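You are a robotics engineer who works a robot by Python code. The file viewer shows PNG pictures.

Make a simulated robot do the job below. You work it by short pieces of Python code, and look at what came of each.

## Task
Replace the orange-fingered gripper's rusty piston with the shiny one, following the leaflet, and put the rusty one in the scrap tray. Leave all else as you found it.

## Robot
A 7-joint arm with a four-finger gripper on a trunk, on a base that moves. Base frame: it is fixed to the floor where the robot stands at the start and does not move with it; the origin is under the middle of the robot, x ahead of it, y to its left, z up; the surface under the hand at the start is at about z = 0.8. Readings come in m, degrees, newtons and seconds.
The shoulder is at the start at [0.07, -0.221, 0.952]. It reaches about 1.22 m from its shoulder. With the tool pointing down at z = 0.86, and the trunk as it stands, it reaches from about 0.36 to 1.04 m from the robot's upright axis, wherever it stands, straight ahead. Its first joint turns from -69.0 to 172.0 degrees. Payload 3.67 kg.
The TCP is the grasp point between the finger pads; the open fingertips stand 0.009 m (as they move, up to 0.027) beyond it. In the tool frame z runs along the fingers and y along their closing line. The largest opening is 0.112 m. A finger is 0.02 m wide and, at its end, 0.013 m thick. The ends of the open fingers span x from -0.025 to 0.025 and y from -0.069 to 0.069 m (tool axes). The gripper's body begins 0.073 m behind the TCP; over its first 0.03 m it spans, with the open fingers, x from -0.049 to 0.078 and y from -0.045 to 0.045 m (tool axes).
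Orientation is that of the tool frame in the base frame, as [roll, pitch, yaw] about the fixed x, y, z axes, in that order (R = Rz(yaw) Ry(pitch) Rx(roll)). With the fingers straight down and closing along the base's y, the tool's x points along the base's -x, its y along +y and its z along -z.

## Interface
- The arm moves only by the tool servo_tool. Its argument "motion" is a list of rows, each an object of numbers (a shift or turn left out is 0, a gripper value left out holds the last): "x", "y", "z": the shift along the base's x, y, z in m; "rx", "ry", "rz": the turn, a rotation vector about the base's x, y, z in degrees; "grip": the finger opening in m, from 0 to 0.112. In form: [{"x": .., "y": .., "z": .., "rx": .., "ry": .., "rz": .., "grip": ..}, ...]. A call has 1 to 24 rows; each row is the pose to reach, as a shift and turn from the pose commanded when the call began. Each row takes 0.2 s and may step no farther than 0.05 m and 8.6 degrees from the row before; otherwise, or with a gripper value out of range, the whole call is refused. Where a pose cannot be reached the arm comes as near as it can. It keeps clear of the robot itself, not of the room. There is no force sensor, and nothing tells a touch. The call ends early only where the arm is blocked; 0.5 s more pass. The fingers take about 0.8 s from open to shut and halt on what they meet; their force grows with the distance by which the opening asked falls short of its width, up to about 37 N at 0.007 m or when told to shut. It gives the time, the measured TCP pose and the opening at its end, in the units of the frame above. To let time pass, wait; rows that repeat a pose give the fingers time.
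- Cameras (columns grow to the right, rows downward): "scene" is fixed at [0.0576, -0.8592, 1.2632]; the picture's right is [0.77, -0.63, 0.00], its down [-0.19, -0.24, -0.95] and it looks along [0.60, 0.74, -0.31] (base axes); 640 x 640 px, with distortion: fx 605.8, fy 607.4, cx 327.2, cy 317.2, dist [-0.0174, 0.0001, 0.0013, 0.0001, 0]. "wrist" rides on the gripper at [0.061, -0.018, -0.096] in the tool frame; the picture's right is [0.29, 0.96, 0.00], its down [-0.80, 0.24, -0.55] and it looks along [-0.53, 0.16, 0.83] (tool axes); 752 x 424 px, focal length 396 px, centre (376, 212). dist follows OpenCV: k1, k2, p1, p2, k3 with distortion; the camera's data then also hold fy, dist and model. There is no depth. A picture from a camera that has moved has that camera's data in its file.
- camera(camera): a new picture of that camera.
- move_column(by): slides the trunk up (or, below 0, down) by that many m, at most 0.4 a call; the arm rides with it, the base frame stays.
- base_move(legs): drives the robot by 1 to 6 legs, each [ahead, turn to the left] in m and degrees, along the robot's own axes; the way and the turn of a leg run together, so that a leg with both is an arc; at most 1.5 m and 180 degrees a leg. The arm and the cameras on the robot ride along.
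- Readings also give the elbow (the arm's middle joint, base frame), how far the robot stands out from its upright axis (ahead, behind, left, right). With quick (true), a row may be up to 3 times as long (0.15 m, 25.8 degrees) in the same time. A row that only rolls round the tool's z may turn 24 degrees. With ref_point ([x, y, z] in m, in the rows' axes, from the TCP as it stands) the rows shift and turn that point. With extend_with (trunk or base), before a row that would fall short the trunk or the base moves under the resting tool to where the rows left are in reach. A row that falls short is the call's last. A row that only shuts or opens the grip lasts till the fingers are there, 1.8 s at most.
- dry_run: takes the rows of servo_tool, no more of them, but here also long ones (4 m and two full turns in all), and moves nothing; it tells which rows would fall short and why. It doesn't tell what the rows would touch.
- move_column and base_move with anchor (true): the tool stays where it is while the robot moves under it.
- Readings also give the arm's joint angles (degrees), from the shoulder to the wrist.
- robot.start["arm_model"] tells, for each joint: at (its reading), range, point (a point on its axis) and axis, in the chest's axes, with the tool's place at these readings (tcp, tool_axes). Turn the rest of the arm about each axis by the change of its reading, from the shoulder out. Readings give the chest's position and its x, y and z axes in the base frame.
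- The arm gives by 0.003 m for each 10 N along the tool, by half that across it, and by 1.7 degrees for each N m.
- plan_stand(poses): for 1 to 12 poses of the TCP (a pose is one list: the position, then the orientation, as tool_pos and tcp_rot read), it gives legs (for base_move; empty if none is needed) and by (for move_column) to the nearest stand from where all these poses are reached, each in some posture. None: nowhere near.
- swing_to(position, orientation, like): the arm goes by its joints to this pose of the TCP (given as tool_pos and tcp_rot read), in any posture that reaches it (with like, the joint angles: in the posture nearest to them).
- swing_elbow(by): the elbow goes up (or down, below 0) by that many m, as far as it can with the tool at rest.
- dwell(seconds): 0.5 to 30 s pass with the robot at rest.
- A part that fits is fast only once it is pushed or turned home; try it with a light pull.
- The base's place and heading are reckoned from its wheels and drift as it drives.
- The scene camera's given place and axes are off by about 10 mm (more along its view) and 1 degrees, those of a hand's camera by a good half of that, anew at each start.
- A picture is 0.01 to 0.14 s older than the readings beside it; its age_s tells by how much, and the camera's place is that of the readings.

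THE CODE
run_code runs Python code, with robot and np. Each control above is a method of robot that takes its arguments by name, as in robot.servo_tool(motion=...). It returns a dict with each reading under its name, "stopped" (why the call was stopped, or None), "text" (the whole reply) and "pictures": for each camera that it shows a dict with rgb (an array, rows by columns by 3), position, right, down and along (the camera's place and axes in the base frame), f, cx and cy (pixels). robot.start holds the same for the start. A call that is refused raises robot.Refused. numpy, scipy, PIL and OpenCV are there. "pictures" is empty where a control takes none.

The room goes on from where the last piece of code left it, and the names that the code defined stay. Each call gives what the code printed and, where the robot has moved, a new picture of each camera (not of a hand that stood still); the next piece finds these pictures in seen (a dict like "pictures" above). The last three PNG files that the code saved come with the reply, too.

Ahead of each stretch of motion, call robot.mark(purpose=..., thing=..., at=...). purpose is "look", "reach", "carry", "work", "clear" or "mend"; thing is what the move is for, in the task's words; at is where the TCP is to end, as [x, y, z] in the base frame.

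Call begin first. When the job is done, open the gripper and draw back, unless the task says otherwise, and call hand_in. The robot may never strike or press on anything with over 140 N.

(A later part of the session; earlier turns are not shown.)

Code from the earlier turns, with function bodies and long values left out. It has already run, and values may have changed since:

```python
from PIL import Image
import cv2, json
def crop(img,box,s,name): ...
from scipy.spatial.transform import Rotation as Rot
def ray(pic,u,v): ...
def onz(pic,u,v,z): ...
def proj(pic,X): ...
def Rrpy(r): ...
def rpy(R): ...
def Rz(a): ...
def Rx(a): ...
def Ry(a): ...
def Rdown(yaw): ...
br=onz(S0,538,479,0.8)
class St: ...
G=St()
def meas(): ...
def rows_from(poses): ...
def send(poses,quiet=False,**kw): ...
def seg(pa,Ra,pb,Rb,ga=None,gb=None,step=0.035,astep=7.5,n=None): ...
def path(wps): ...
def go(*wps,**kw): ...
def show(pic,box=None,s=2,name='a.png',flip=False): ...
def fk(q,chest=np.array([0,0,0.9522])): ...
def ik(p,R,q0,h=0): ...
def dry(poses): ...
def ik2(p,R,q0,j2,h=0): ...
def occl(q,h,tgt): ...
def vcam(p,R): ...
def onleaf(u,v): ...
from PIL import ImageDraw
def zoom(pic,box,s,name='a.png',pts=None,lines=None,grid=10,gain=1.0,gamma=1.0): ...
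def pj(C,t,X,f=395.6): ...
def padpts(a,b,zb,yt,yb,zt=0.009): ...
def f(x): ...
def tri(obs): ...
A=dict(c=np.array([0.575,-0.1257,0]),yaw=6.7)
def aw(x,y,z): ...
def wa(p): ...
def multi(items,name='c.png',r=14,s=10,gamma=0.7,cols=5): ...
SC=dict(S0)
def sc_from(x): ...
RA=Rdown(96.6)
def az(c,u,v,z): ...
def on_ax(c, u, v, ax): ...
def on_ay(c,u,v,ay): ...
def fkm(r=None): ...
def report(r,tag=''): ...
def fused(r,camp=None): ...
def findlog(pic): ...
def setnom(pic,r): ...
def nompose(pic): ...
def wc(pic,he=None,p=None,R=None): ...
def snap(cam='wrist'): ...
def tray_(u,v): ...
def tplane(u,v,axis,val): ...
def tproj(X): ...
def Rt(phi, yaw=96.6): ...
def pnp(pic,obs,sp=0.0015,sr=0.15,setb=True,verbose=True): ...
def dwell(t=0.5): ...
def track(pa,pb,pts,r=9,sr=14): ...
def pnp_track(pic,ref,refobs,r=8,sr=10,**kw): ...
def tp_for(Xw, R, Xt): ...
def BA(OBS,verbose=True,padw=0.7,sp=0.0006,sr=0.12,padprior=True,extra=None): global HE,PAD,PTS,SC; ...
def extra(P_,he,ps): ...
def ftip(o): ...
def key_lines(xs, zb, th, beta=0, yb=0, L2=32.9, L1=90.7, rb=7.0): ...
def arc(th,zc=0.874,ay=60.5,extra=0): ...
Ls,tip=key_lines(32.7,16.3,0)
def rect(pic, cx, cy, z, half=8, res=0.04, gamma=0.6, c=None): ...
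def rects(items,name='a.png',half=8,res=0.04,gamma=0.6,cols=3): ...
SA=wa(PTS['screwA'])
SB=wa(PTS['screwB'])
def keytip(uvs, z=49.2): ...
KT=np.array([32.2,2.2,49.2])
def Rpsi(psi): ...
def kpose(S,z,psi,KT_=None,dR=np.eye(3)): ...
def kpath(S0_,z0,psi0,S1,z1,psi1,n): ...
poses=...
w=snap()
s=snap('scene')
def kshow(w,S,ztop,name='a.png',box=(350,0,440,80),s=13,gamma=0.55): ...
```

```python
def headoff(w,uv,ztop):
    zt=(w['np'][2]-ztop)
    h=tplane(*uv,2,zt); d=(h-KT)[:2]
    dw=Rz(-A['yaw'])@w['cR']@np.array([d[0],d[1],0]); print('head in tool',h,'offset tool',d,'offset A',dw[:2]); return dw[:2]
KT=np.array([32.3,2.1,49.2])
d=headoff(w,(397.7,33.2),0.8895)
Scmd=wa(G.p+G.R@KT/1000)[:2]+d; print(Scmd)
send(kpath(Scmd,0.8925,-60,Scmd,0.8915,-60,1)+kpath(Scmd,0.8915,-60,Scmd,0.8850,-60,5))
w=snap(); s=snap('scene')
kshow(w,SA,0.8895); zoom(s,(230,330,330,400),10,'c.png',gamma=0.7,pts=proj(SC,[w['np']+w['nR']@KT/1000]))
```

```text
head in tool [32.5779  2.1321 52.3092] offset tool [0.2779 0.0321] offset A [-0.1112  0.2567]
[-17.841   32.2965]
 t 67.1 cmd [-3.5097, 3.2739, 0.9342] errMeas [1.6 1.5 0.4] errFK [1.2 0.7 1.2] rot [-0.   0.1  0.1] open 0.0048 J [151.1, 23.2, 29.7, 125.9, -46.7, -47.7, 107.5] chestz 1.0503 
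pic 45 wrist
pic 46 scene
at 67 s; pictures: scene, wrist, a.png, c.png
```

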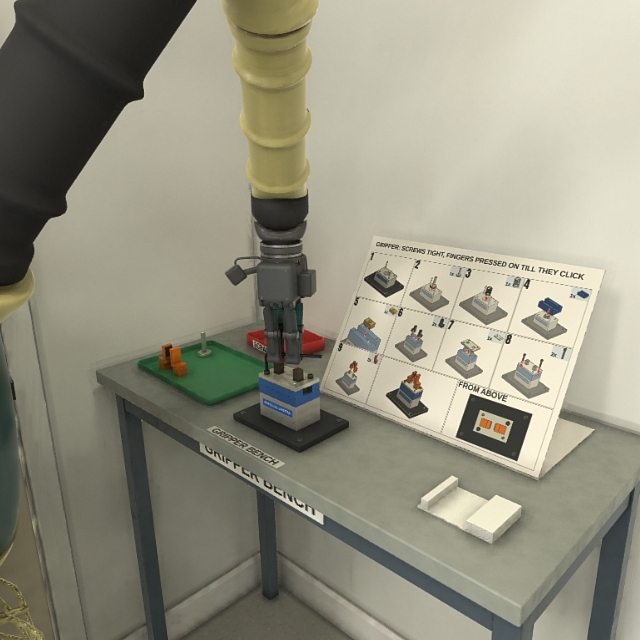

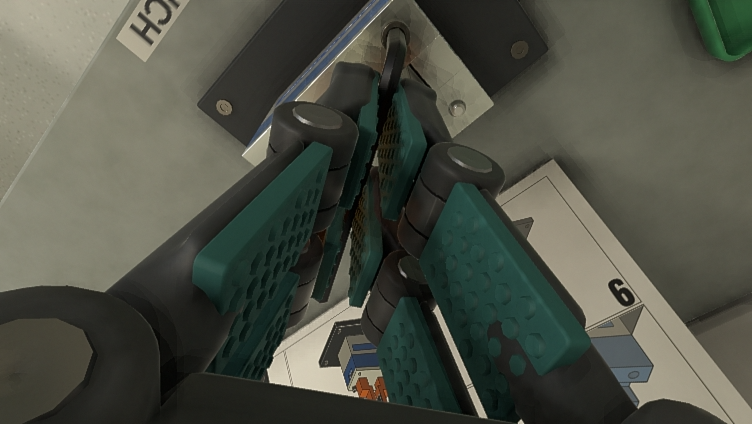

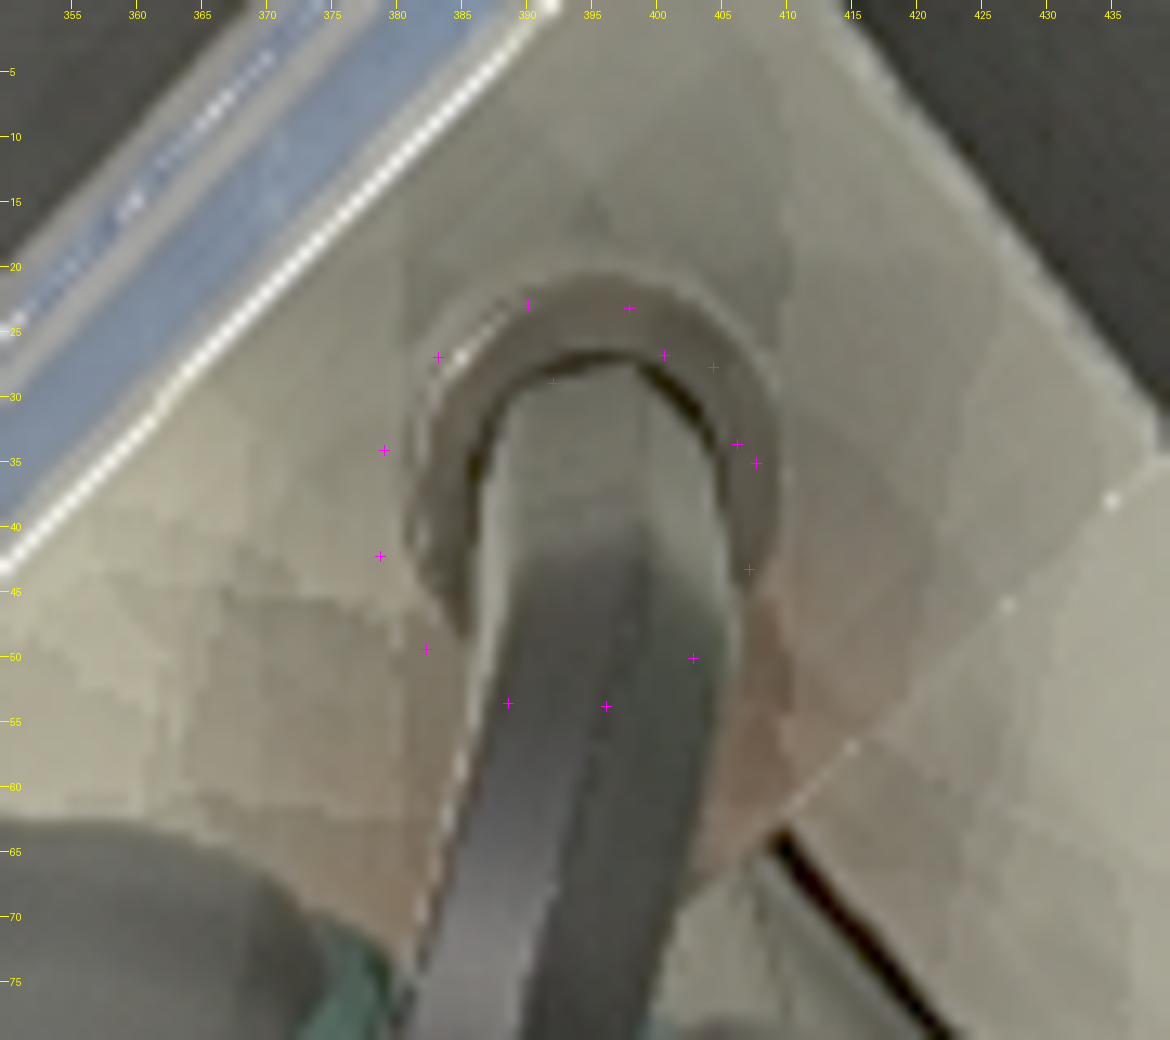

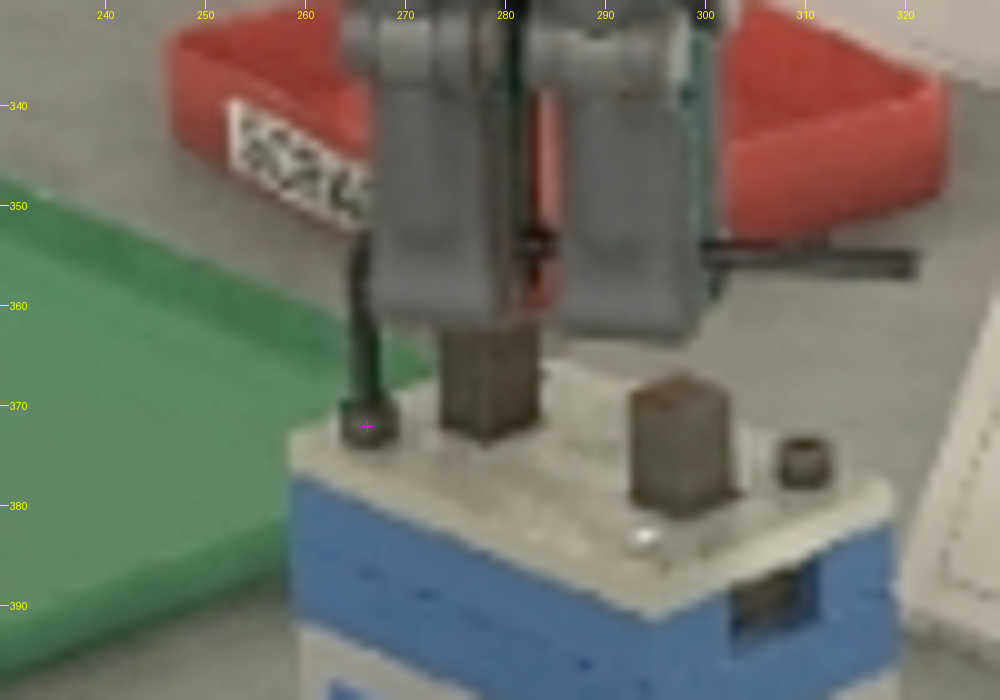

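```python
p43,p45=G.pics[43],G.pics[45]
nm=['boltFR','boltBL','dowelL','covFR','covBL','leafi','leafc']
pr=proj(wc(p43),[PTS[n] for n in nm])
multi([(p43,q) for q in pr],r=12,s=11,cols=4)
print(pr)
```

```text
[[229.6585 104.2664]
 [516.7558  47.6686]
 [456.9726 104.2941]
 [247.8395 150.3622]
 [491.7921  98.7261]
 [542.8204 170.5817]
 [548.9829 156.1922]]
at 67 s; pictures: c.png
```

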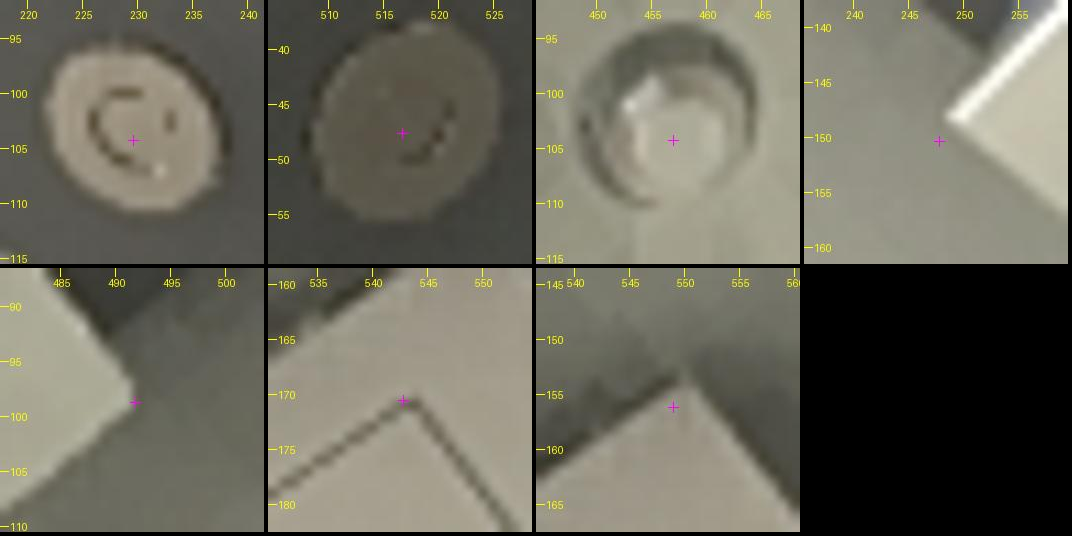

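```python
REF43=[('boltFR',(229.6,103.2)),('boltBL',(517,46.7)),('dowelL',(457.2,104)),('covFR',(248.3,148.3)),('covBL',(492.2,98.3)),('leafi',(543.3,170.3))]
pnp(p43,REF43); pnp_track(p45,p43,REF43)
print(wa(p45['bp']+p45['bR']@KT/1000))
```

```text
pnp [-3.0446  3.0454  0.942 ] vs cmd [0.35 0.03 0.3 ] rot vs cmd [-0.02  0.11  0.17] res [ 0.3 -0.1  0.2  0.4  0.1 -0.5 -0.2  0.9 -0.  -0.3 -0.4 -0.1]
match [0.93 0.9  0.91 0.96 0.98 0.88]
pnp [-2.1985  3.7158  0.9351] vs cmd [1.31 0.44 0.94] rot vs cmd [-0.04  0.09  0.19] res [ 0.3 -0.2  0.3  0.3  0.  -0.5 -0.1  1.2 -0.1 -0.4 -0.3 -0. ]
[-16.7069  32.6579   0.8859]
at 67 s; pictures: none, as the robot has not moved
```

```python
Scmd=np.array([-18.2,32.0])
robot.mark(purpose='work',thing='screw A: loosen with the hex key',at=kpose(Scmd,0.885,230)[0].tolist())
send(kpath(Scmd,0.8846,-60,Scmd,0.8846,-60,1)+kpath(Scmd,0.8846,-60,Scmd,0.8846,-20,8))
w=snap(); s=snap('scene')
kshow(w,SA,0.8895); zoom(s,(230,330,330,400),10,'c.png',gamma=0.7,pts=proj(SC,[w['np']+w['nR']@KT/1000]))
```

```text
t 69.2 cmd [11.4338, 18.9794, 0.9338] errMeas [1.  0.4 0.2] errFK [0.8 1.1 0.8] rot [ 0.3 -0.1  0.1] open 0.0048 J [144.4, 28.4, 38.4, 123.9, -54.4, -54.4, 75.0] chestz 1.0527 
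pic 47 wrist
pic 48 scene
at 69 s; pictures: scene, wrist, a.png, c.png
```

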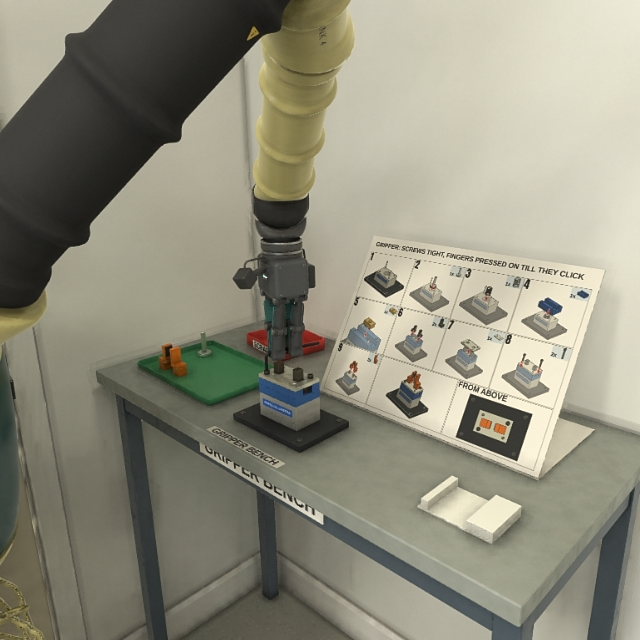

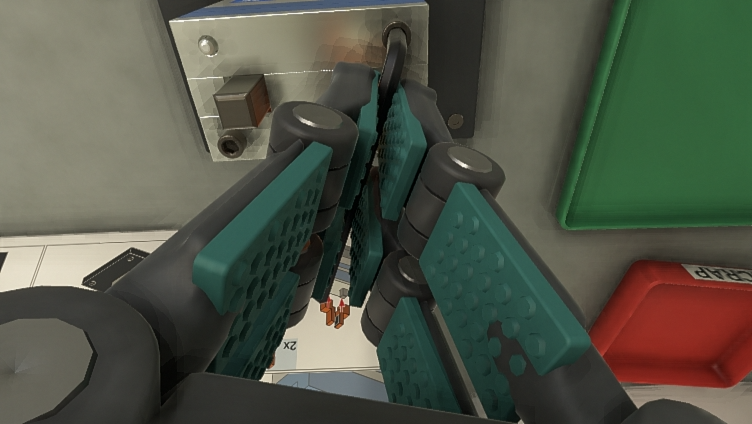

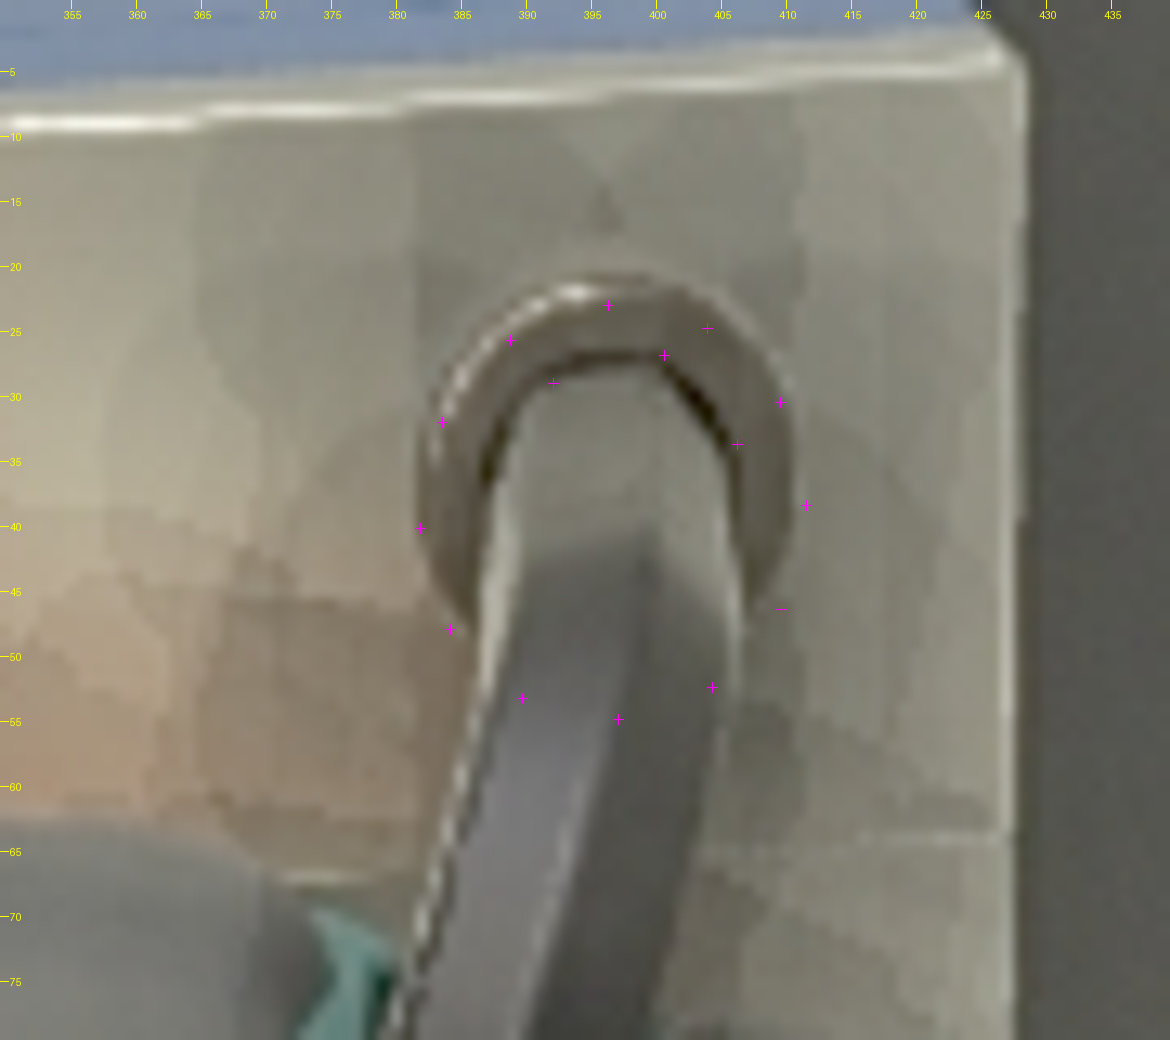

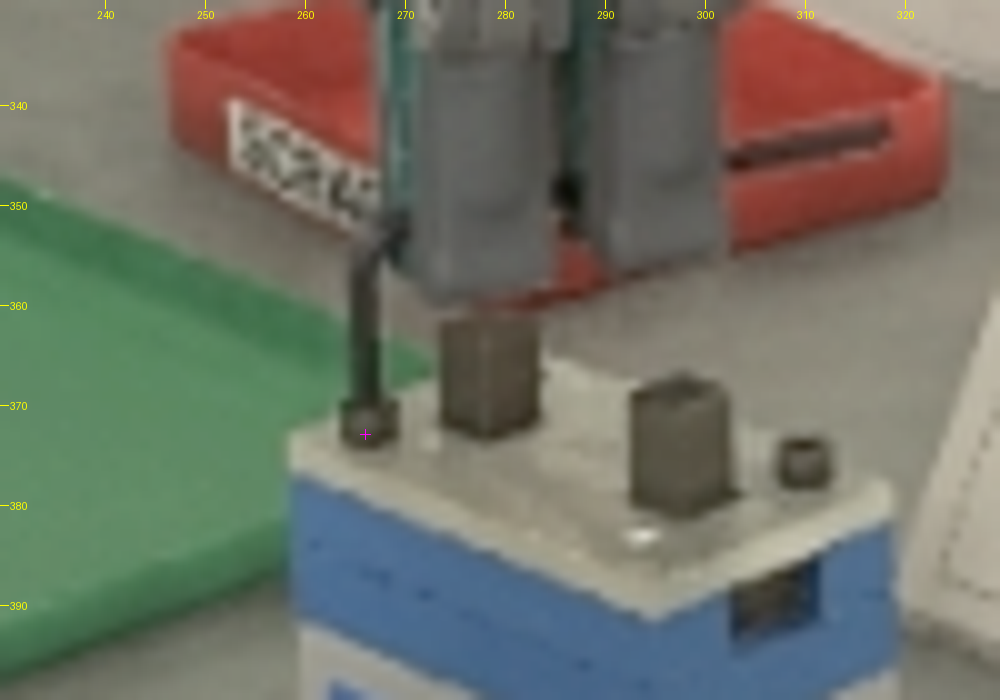

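```python
send(kpath(Scmd,0.8846,-20,Scmd,0.8851,120,18))
w=snap(); s=snap('scene')
kshow(w,SA,0.8895); zoom(s,(230,330,330,400),10,'c.png',gamma=0.7,pts=proj(SC,[w['np']+w['nR']@KT/1000])); print(G.last['text'])
```

```text
t 73.3 cmd [-32.5313, 61.0226, 0.9343] errMeas [-0.8 -0.1  0.8] errFK [-0.1  0.5  1.4] rot [-0.3 -0.1 -0. ] open 0.0048 J [128.9, 37.2, 61.1, 128.8, -67.4, -69.9, -46.9] chestz 1.0511 
pic 49 wrist
pic 50 scene
t: 73.3
tool_pos: [0.5332, -0.0702, 0.9351]
tcp_rot: [180.0, -0.1, -53.3]
opening: 0.0048
joint angles: [128.9, 37.2, 61.1, 128.8, -67.4, -69.9, -46.9]
elbow: [0.4147, -0.5102, 1.3098]
joints allow a turn about the tool's z of: [290.0, -130.0]
trunk travel left (down, up): [-0.5, 0.34]
robot x, y, heading: [-0.0003, 0.0007, 0.1]
stands out: [0.609, 0.28, 0.3, 0.603]
chest position: [-0.0012, -0.0007, 1.0511]
chest axes: [[1.0, 0.0, 0.0001], [0.0, 1.0, 0.001], [-0.0001, -0.001, 1.0]]
at 73 s; pictures: scene, wrist, a.png, c.png
```

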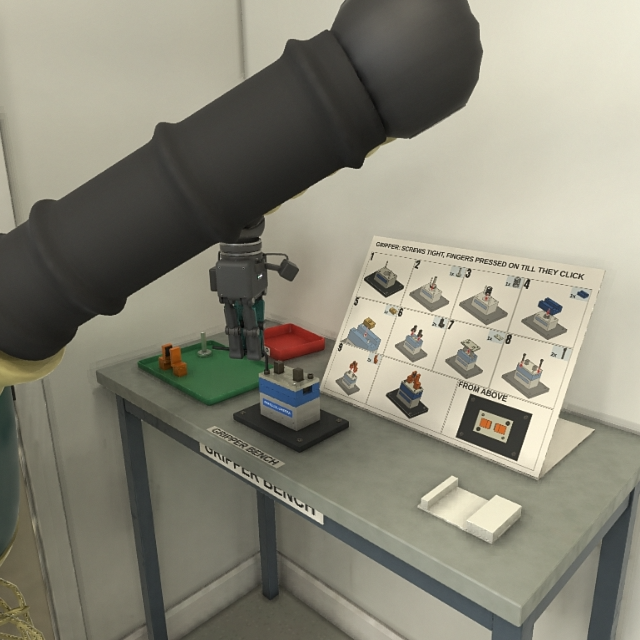

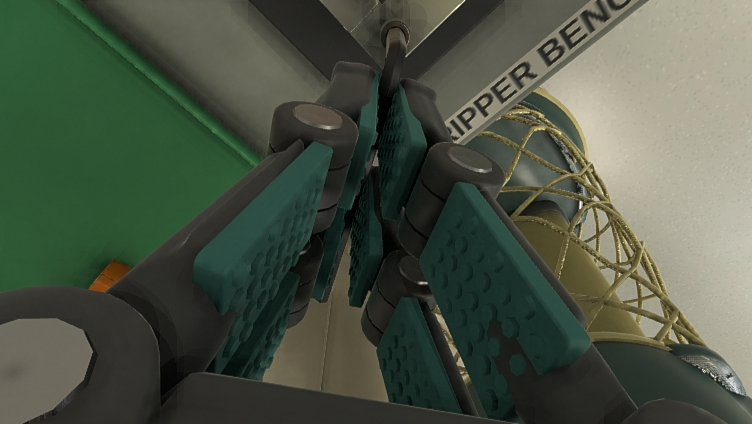

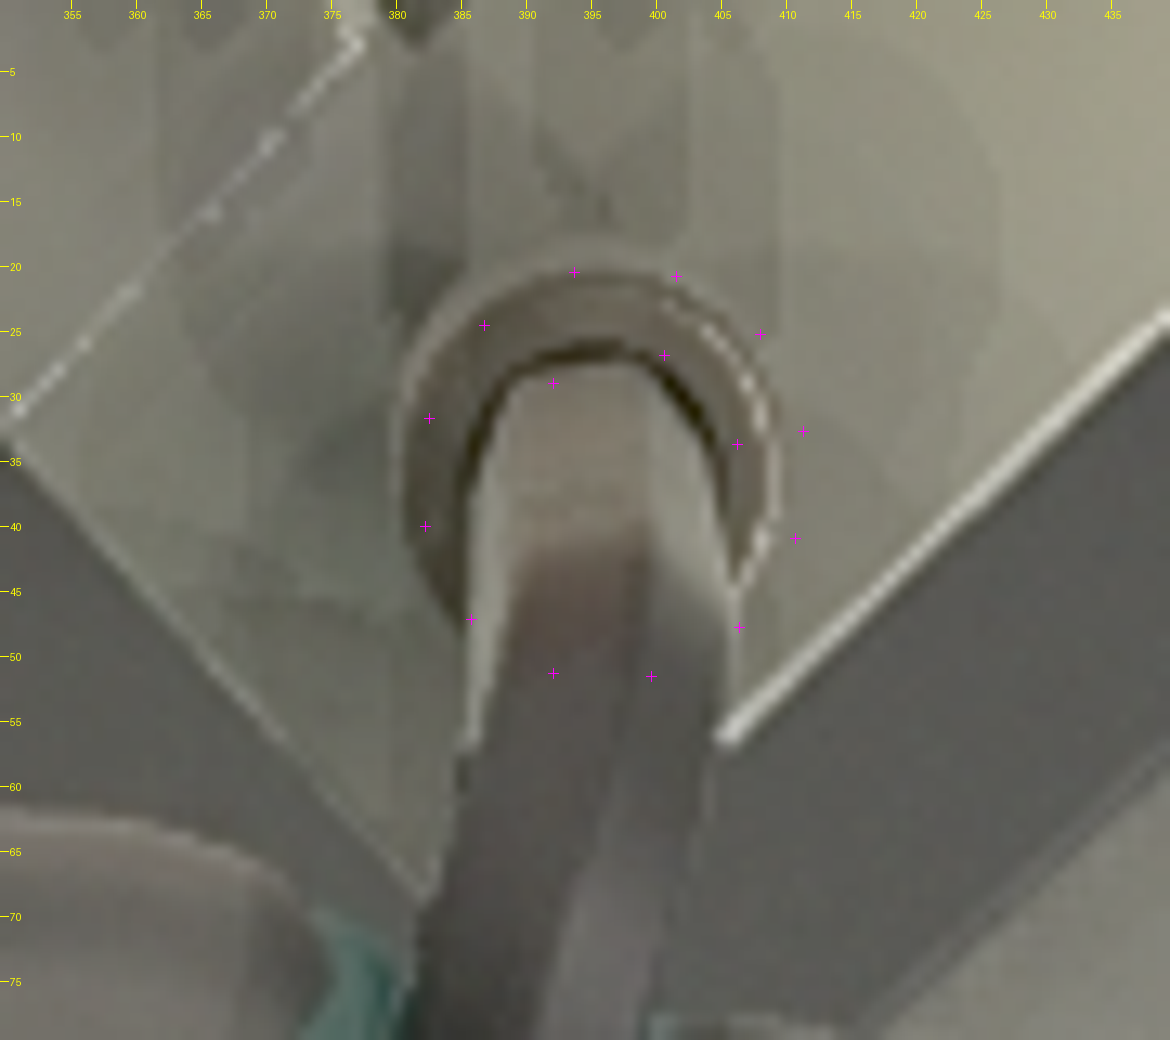

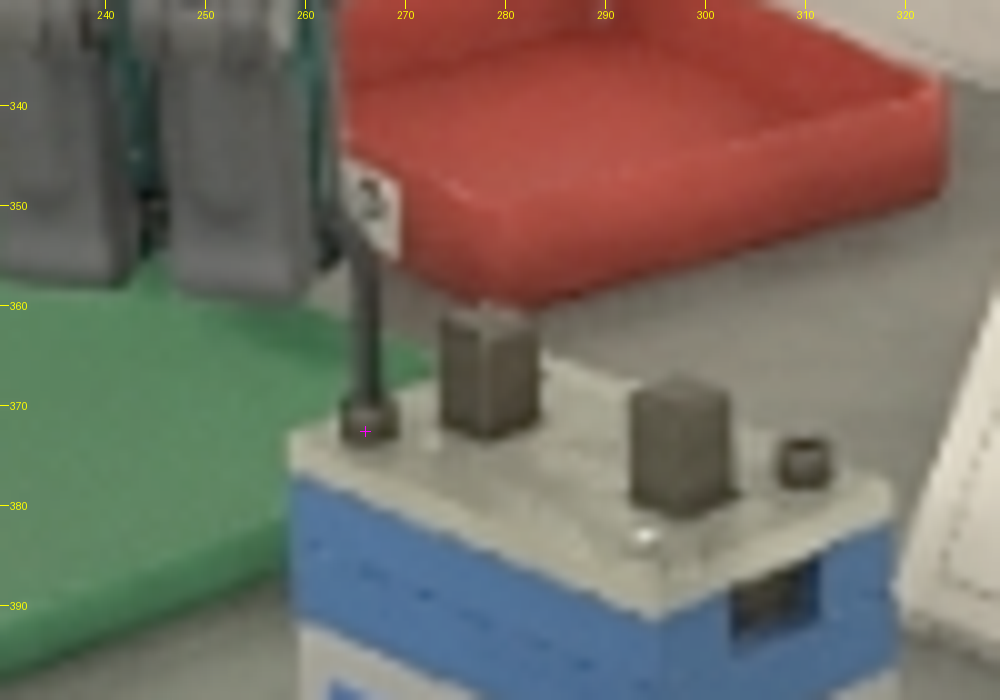

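```python
send(kpath(Scmd,0.8851,120,Scmd,0.8855,225,13))
w0=snap()
send(kpath(Scmd,0.8855,225,Scmd,0.8925,225,3)+kpath(Scmd,0.8925,225,Scmd,0.908,225,2),quiet=True)
p=G.p.copy()
send([(p,Rpsi(225-20*i),None) for i in range(1,3)])
w=snap(); s=snap('scene')
show(w,None,2,'b.png')
rects([(w,SA[0],SA[1],0.8903,45)],half=7,res=0.02)
zoom(s,(230,330,330,400),10,'c.png',gamma=0.7); print(G.last['text'])
```

```text
t 76.4 cmd [-42.5245, 10.6454, 0.9347] errMeas [0.8 0.3 0.3] errFK [0.6 1.1 3. ] rot [-0.1 -0.5 -0. ] open 0.0048 J [120.8, 47.0, 70.2, 131.1, -72.5, -79.4, -152.7] chestz 1.05 
pic 51 wrist
 t 78.7 cmd [-42.5245, 10.6454, 0.9572] errMeas [ 0.6 -0.8 -0.9] errFK [-0.1  0.3 -0.3] rot [-0. -0.  0.] open 0.0048 J [125.5, 46.3, 67.3, 130.4, -68.9, -78.2, -114.6] chestz 1.0518 
pic 52 wrist
pic 53 scene
t: 78.7
tool_pos: [0.5305, -0.1219, 0.9563]
tcp_rot: [180.0, 0.0, 11.7]
opening: 0.0048
joint angles: [125.5, 46.3, 67.3, 130.4, -68.9, -78.2, -114.6]
elbow: [0.3912, -0.5718, 1.2652]
joints allow a turn about the tool's z of: [360.0, -60.0]
trunk travel left (down, up): [-0.5, 0.34]
robot x, y, heading: [-0.0003, 0.0007, 0.1]
stands out: [0.612, 0.28, 0.3, 0.664]
chest position: [0.0006, -0.0009, 1.0518]
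chest axes: [[1.0, 0.0, -0.0003], [0.0, 1.0, 0.0005], [0.0003, -0.0005, 1.0]]
at 79 s; pictures: scene, wrist, b.png, a.png, c.png
```

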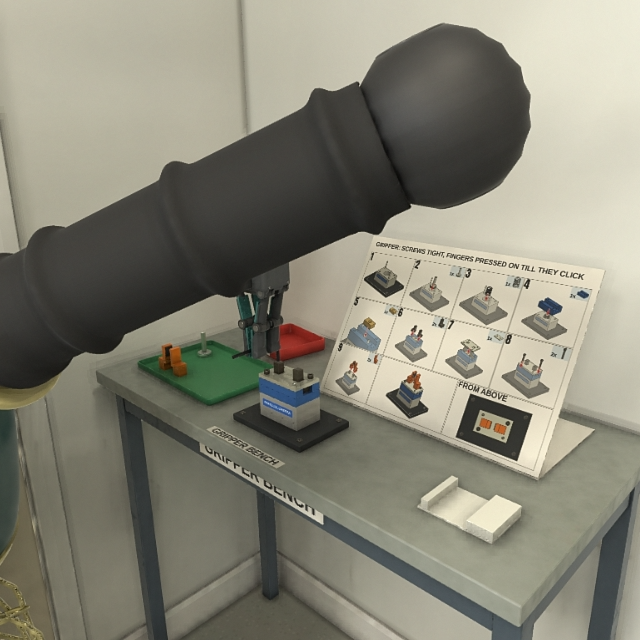

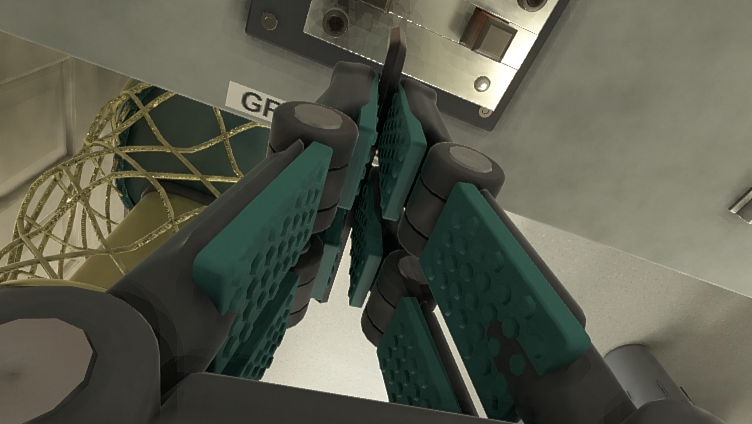

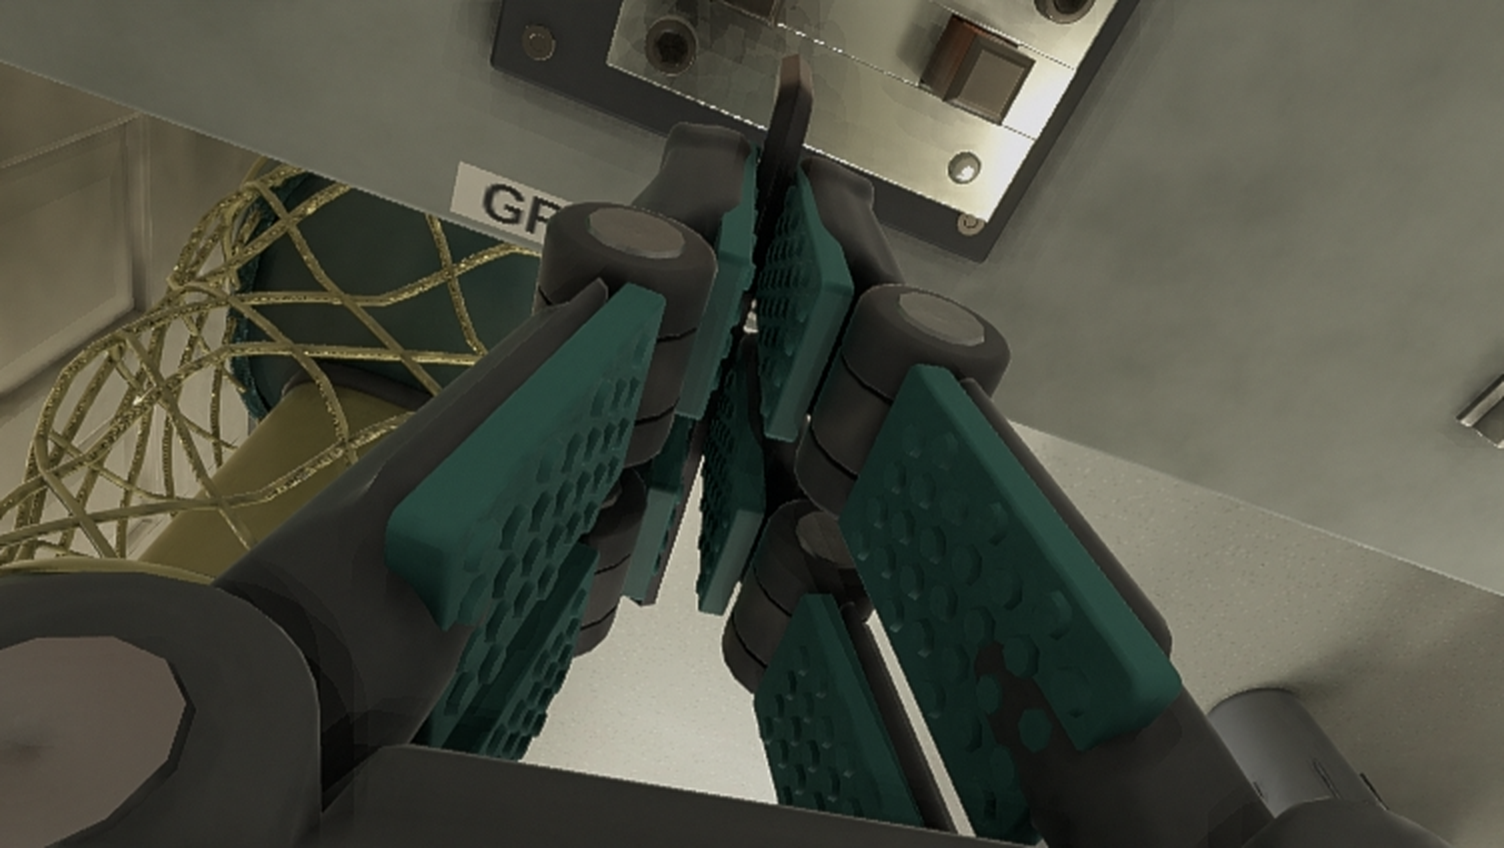

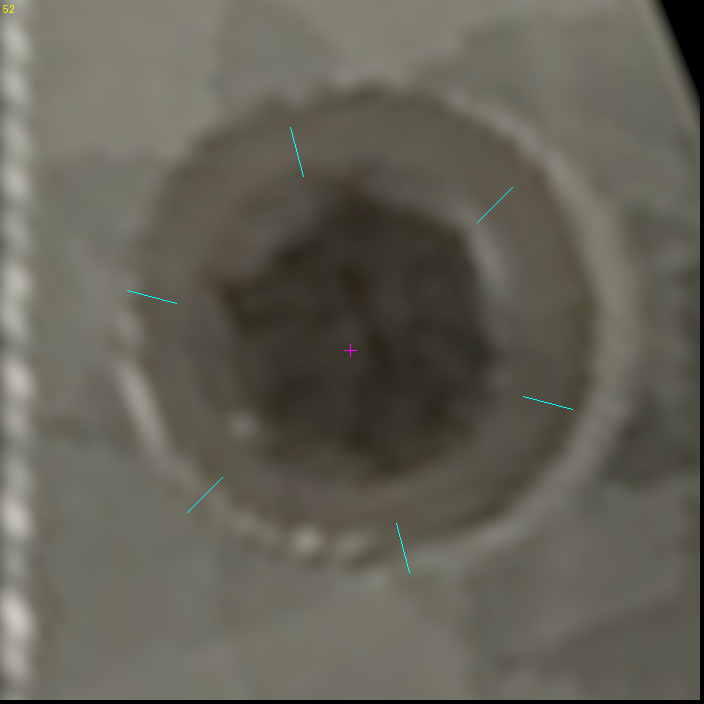

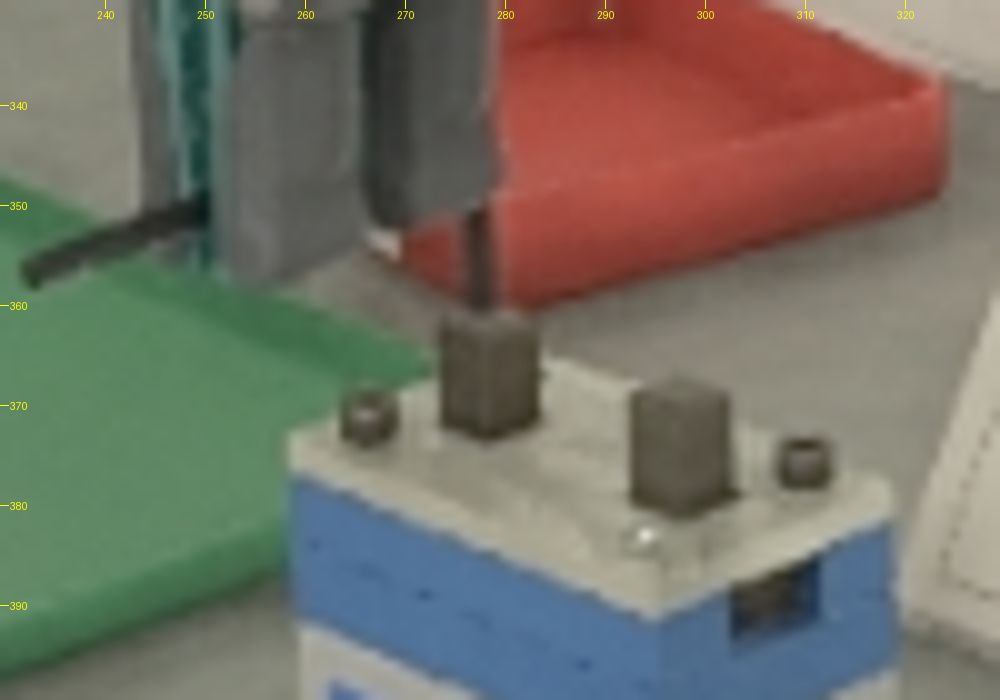

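```python
# rectify the leaflet from wrist pictures
Pl=np.array([PTS[n] for n in ('leafi','lf_screw','lf_dowel','lf_corner')])
ex=-Rz(A['yaw'])[:,1]
o_=PTS['lf_corner']; 
v=PTS['lf_screw']-o_; 
top=onleaf(604,270); ey=np.array([0.8795,-0.4661,1.0673])-br; ey-=ex*(ey@ex); ey/=np.linalg.norm(ey)
def leafrect(pic,x0,x1,y0,y1,res=0.15):
    gx,gy=np.meshgrid(np.arange(x0,x1,res),np.arange(y1,y0,-res))
    X=o_+gx.reshape(-1,1)/1000*ex+gy.reshape(-1,1)/1000*ey
    uv=proj(wc(pic),X).astype(np.float32).reshape(*gx.shape,2)
    return cv2.remap(np.asarray(pic['rgb']).astype(np.uint8),uv[...,0],uv[...,1],cv2.INTER_CUBIC)
Image.fromarray(leafrect(G.pics[0],0,130,70,190,0.11)).save('a.png')
Image.fromarray(leafrect(G.pics[1],-200,120,70,270,0.21)).save('b.png')
```

```text
at 79 s; pictures: a.png, b.png
```

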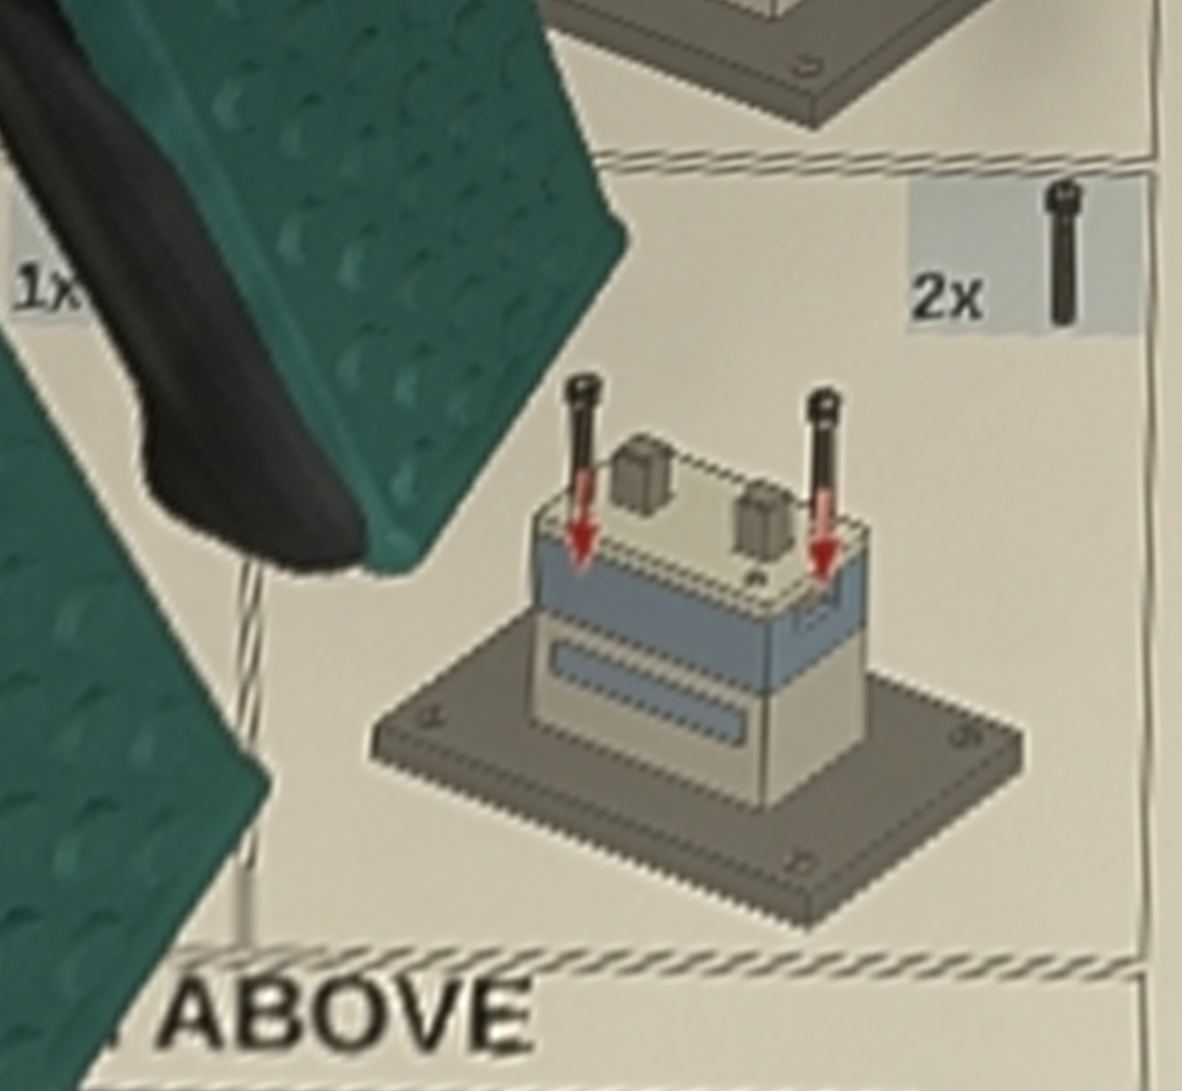

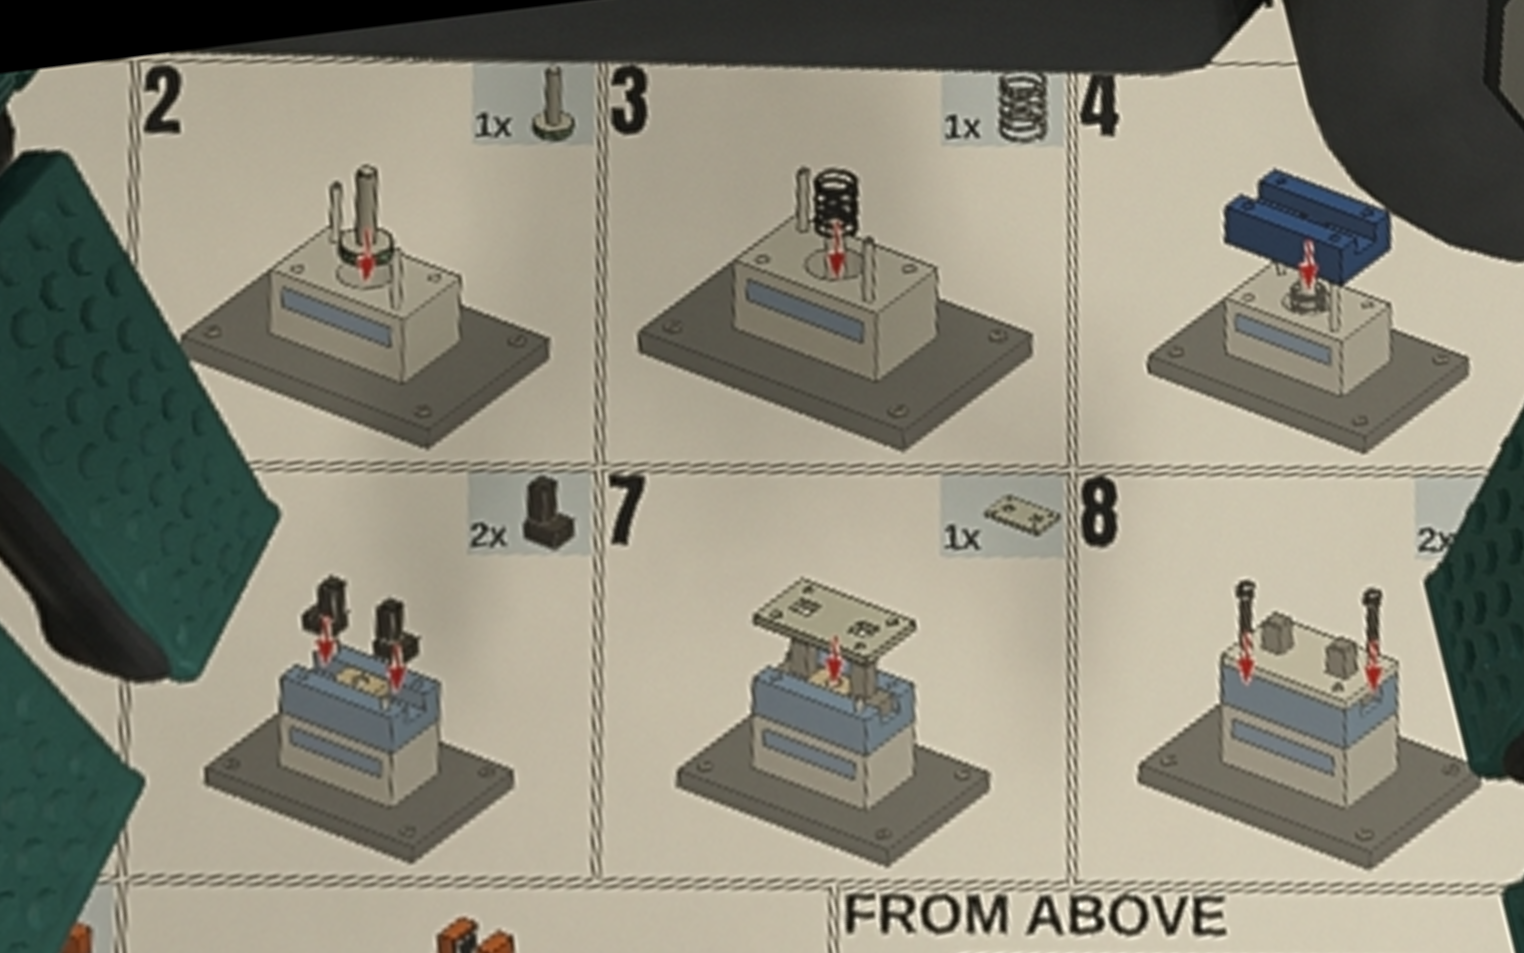

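```python
def rollto(psi0,psi1,p):
    n=int(np.ceil(abs(psi1-psi0)/23.5)); return [(p,Rpsi(psi0+(psi1-psi0)*i/n),None) for i in range(1,n+1)]
def send_roll(poses,**kw):
    # rotation vectors are taken from the call's start; keep each call's turn under 180 degrees
    i=0; r=None
    while i<len(poses):
        tot=0; j=i; Rp=G.R
        while j<len(poses) and j-i<24:
            tot+=np.degrees(Rot.from_matrix(poses[j][1]@Rp.T).magnitude()); Rp=poses[j][1]
            j+=1
        r=send(poses[i:j],quiet=(j<len(poses)) or kw.get('quiet',False)); i=j
    return r
def rows_from(poses):
    rows=[]; prev=np.zeros(3)
    for p,R,g in poses:
        d=np.array(p)-G.p; rv=Rot.from_matrix(R@G.R.T).as_rotvec(degrees=True); a=np.linalg.norm(rv)
        if a>1e-6:
            c=[rv*(1+k*360/a) for k in(-2,-1,0,1)]; rv=min(c,key=lambda x:np.linalg.norm(x-prev))
        elif np.linalg.norm(prev)>180: rv=prev/np.linalg.norm(prev)*360
        prev=rv
        r=dict(x=float(d[0]),y=float(d[1]),z=float(d[2]),rx=float(rv[0]),ry=float(rv[1]),rz=float(rv[2]))
        if g is not None: r['grip']=float(g)
        rows.append(r)
    return rows
zA=0.8903
poses=rollto(185,-138,G.p.copy())+kpath(Scmd,0.905,-138,Scmd,zA+0.006,-138,2)+kpath(Scmd,zA+0.006,-138,Scmd,zA+0.0025,-138,3)
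print([round(r['rz']) for r in rows_from(poses)])
r=dry(poses)
robot.mark(purpose='reach',thing='screw A with the hex key',at=kpose(Scmd,zA-0.004,-138)[0].tolist())
if 'every row' in r['text']:
    send(poses); w=snap(); s=snap('scene')
    kshow(w,SA,zA); zoom(s,(230,330,330,400),10,'c.png',gamma=0.7,pts=proj(SC,[w['np']+w['nR']@KT/1000]))
```

```text
[-23, -46, -69, -92, -115, -138, -162, -185, -208, -231, -254, -277, -300, -323, -323, -323, -323, -323, -323]
every row is in reach
 t 82.9 cmd [-43.6088, 11.9477, 0.942] errMeas [0.4 1.6 1. ] errFK [-0.5  2.   0. ] rot [-0.1  0.   0.2] open 0.0048 J [162.7, 4.9, 17.0, 131.0, -16.9, -34.9, 160.2] chestz 1.0518 
pic 54 wrist
pic 55 scene
at 83 s; pictures: scene, wrist, a.png, c.png
```

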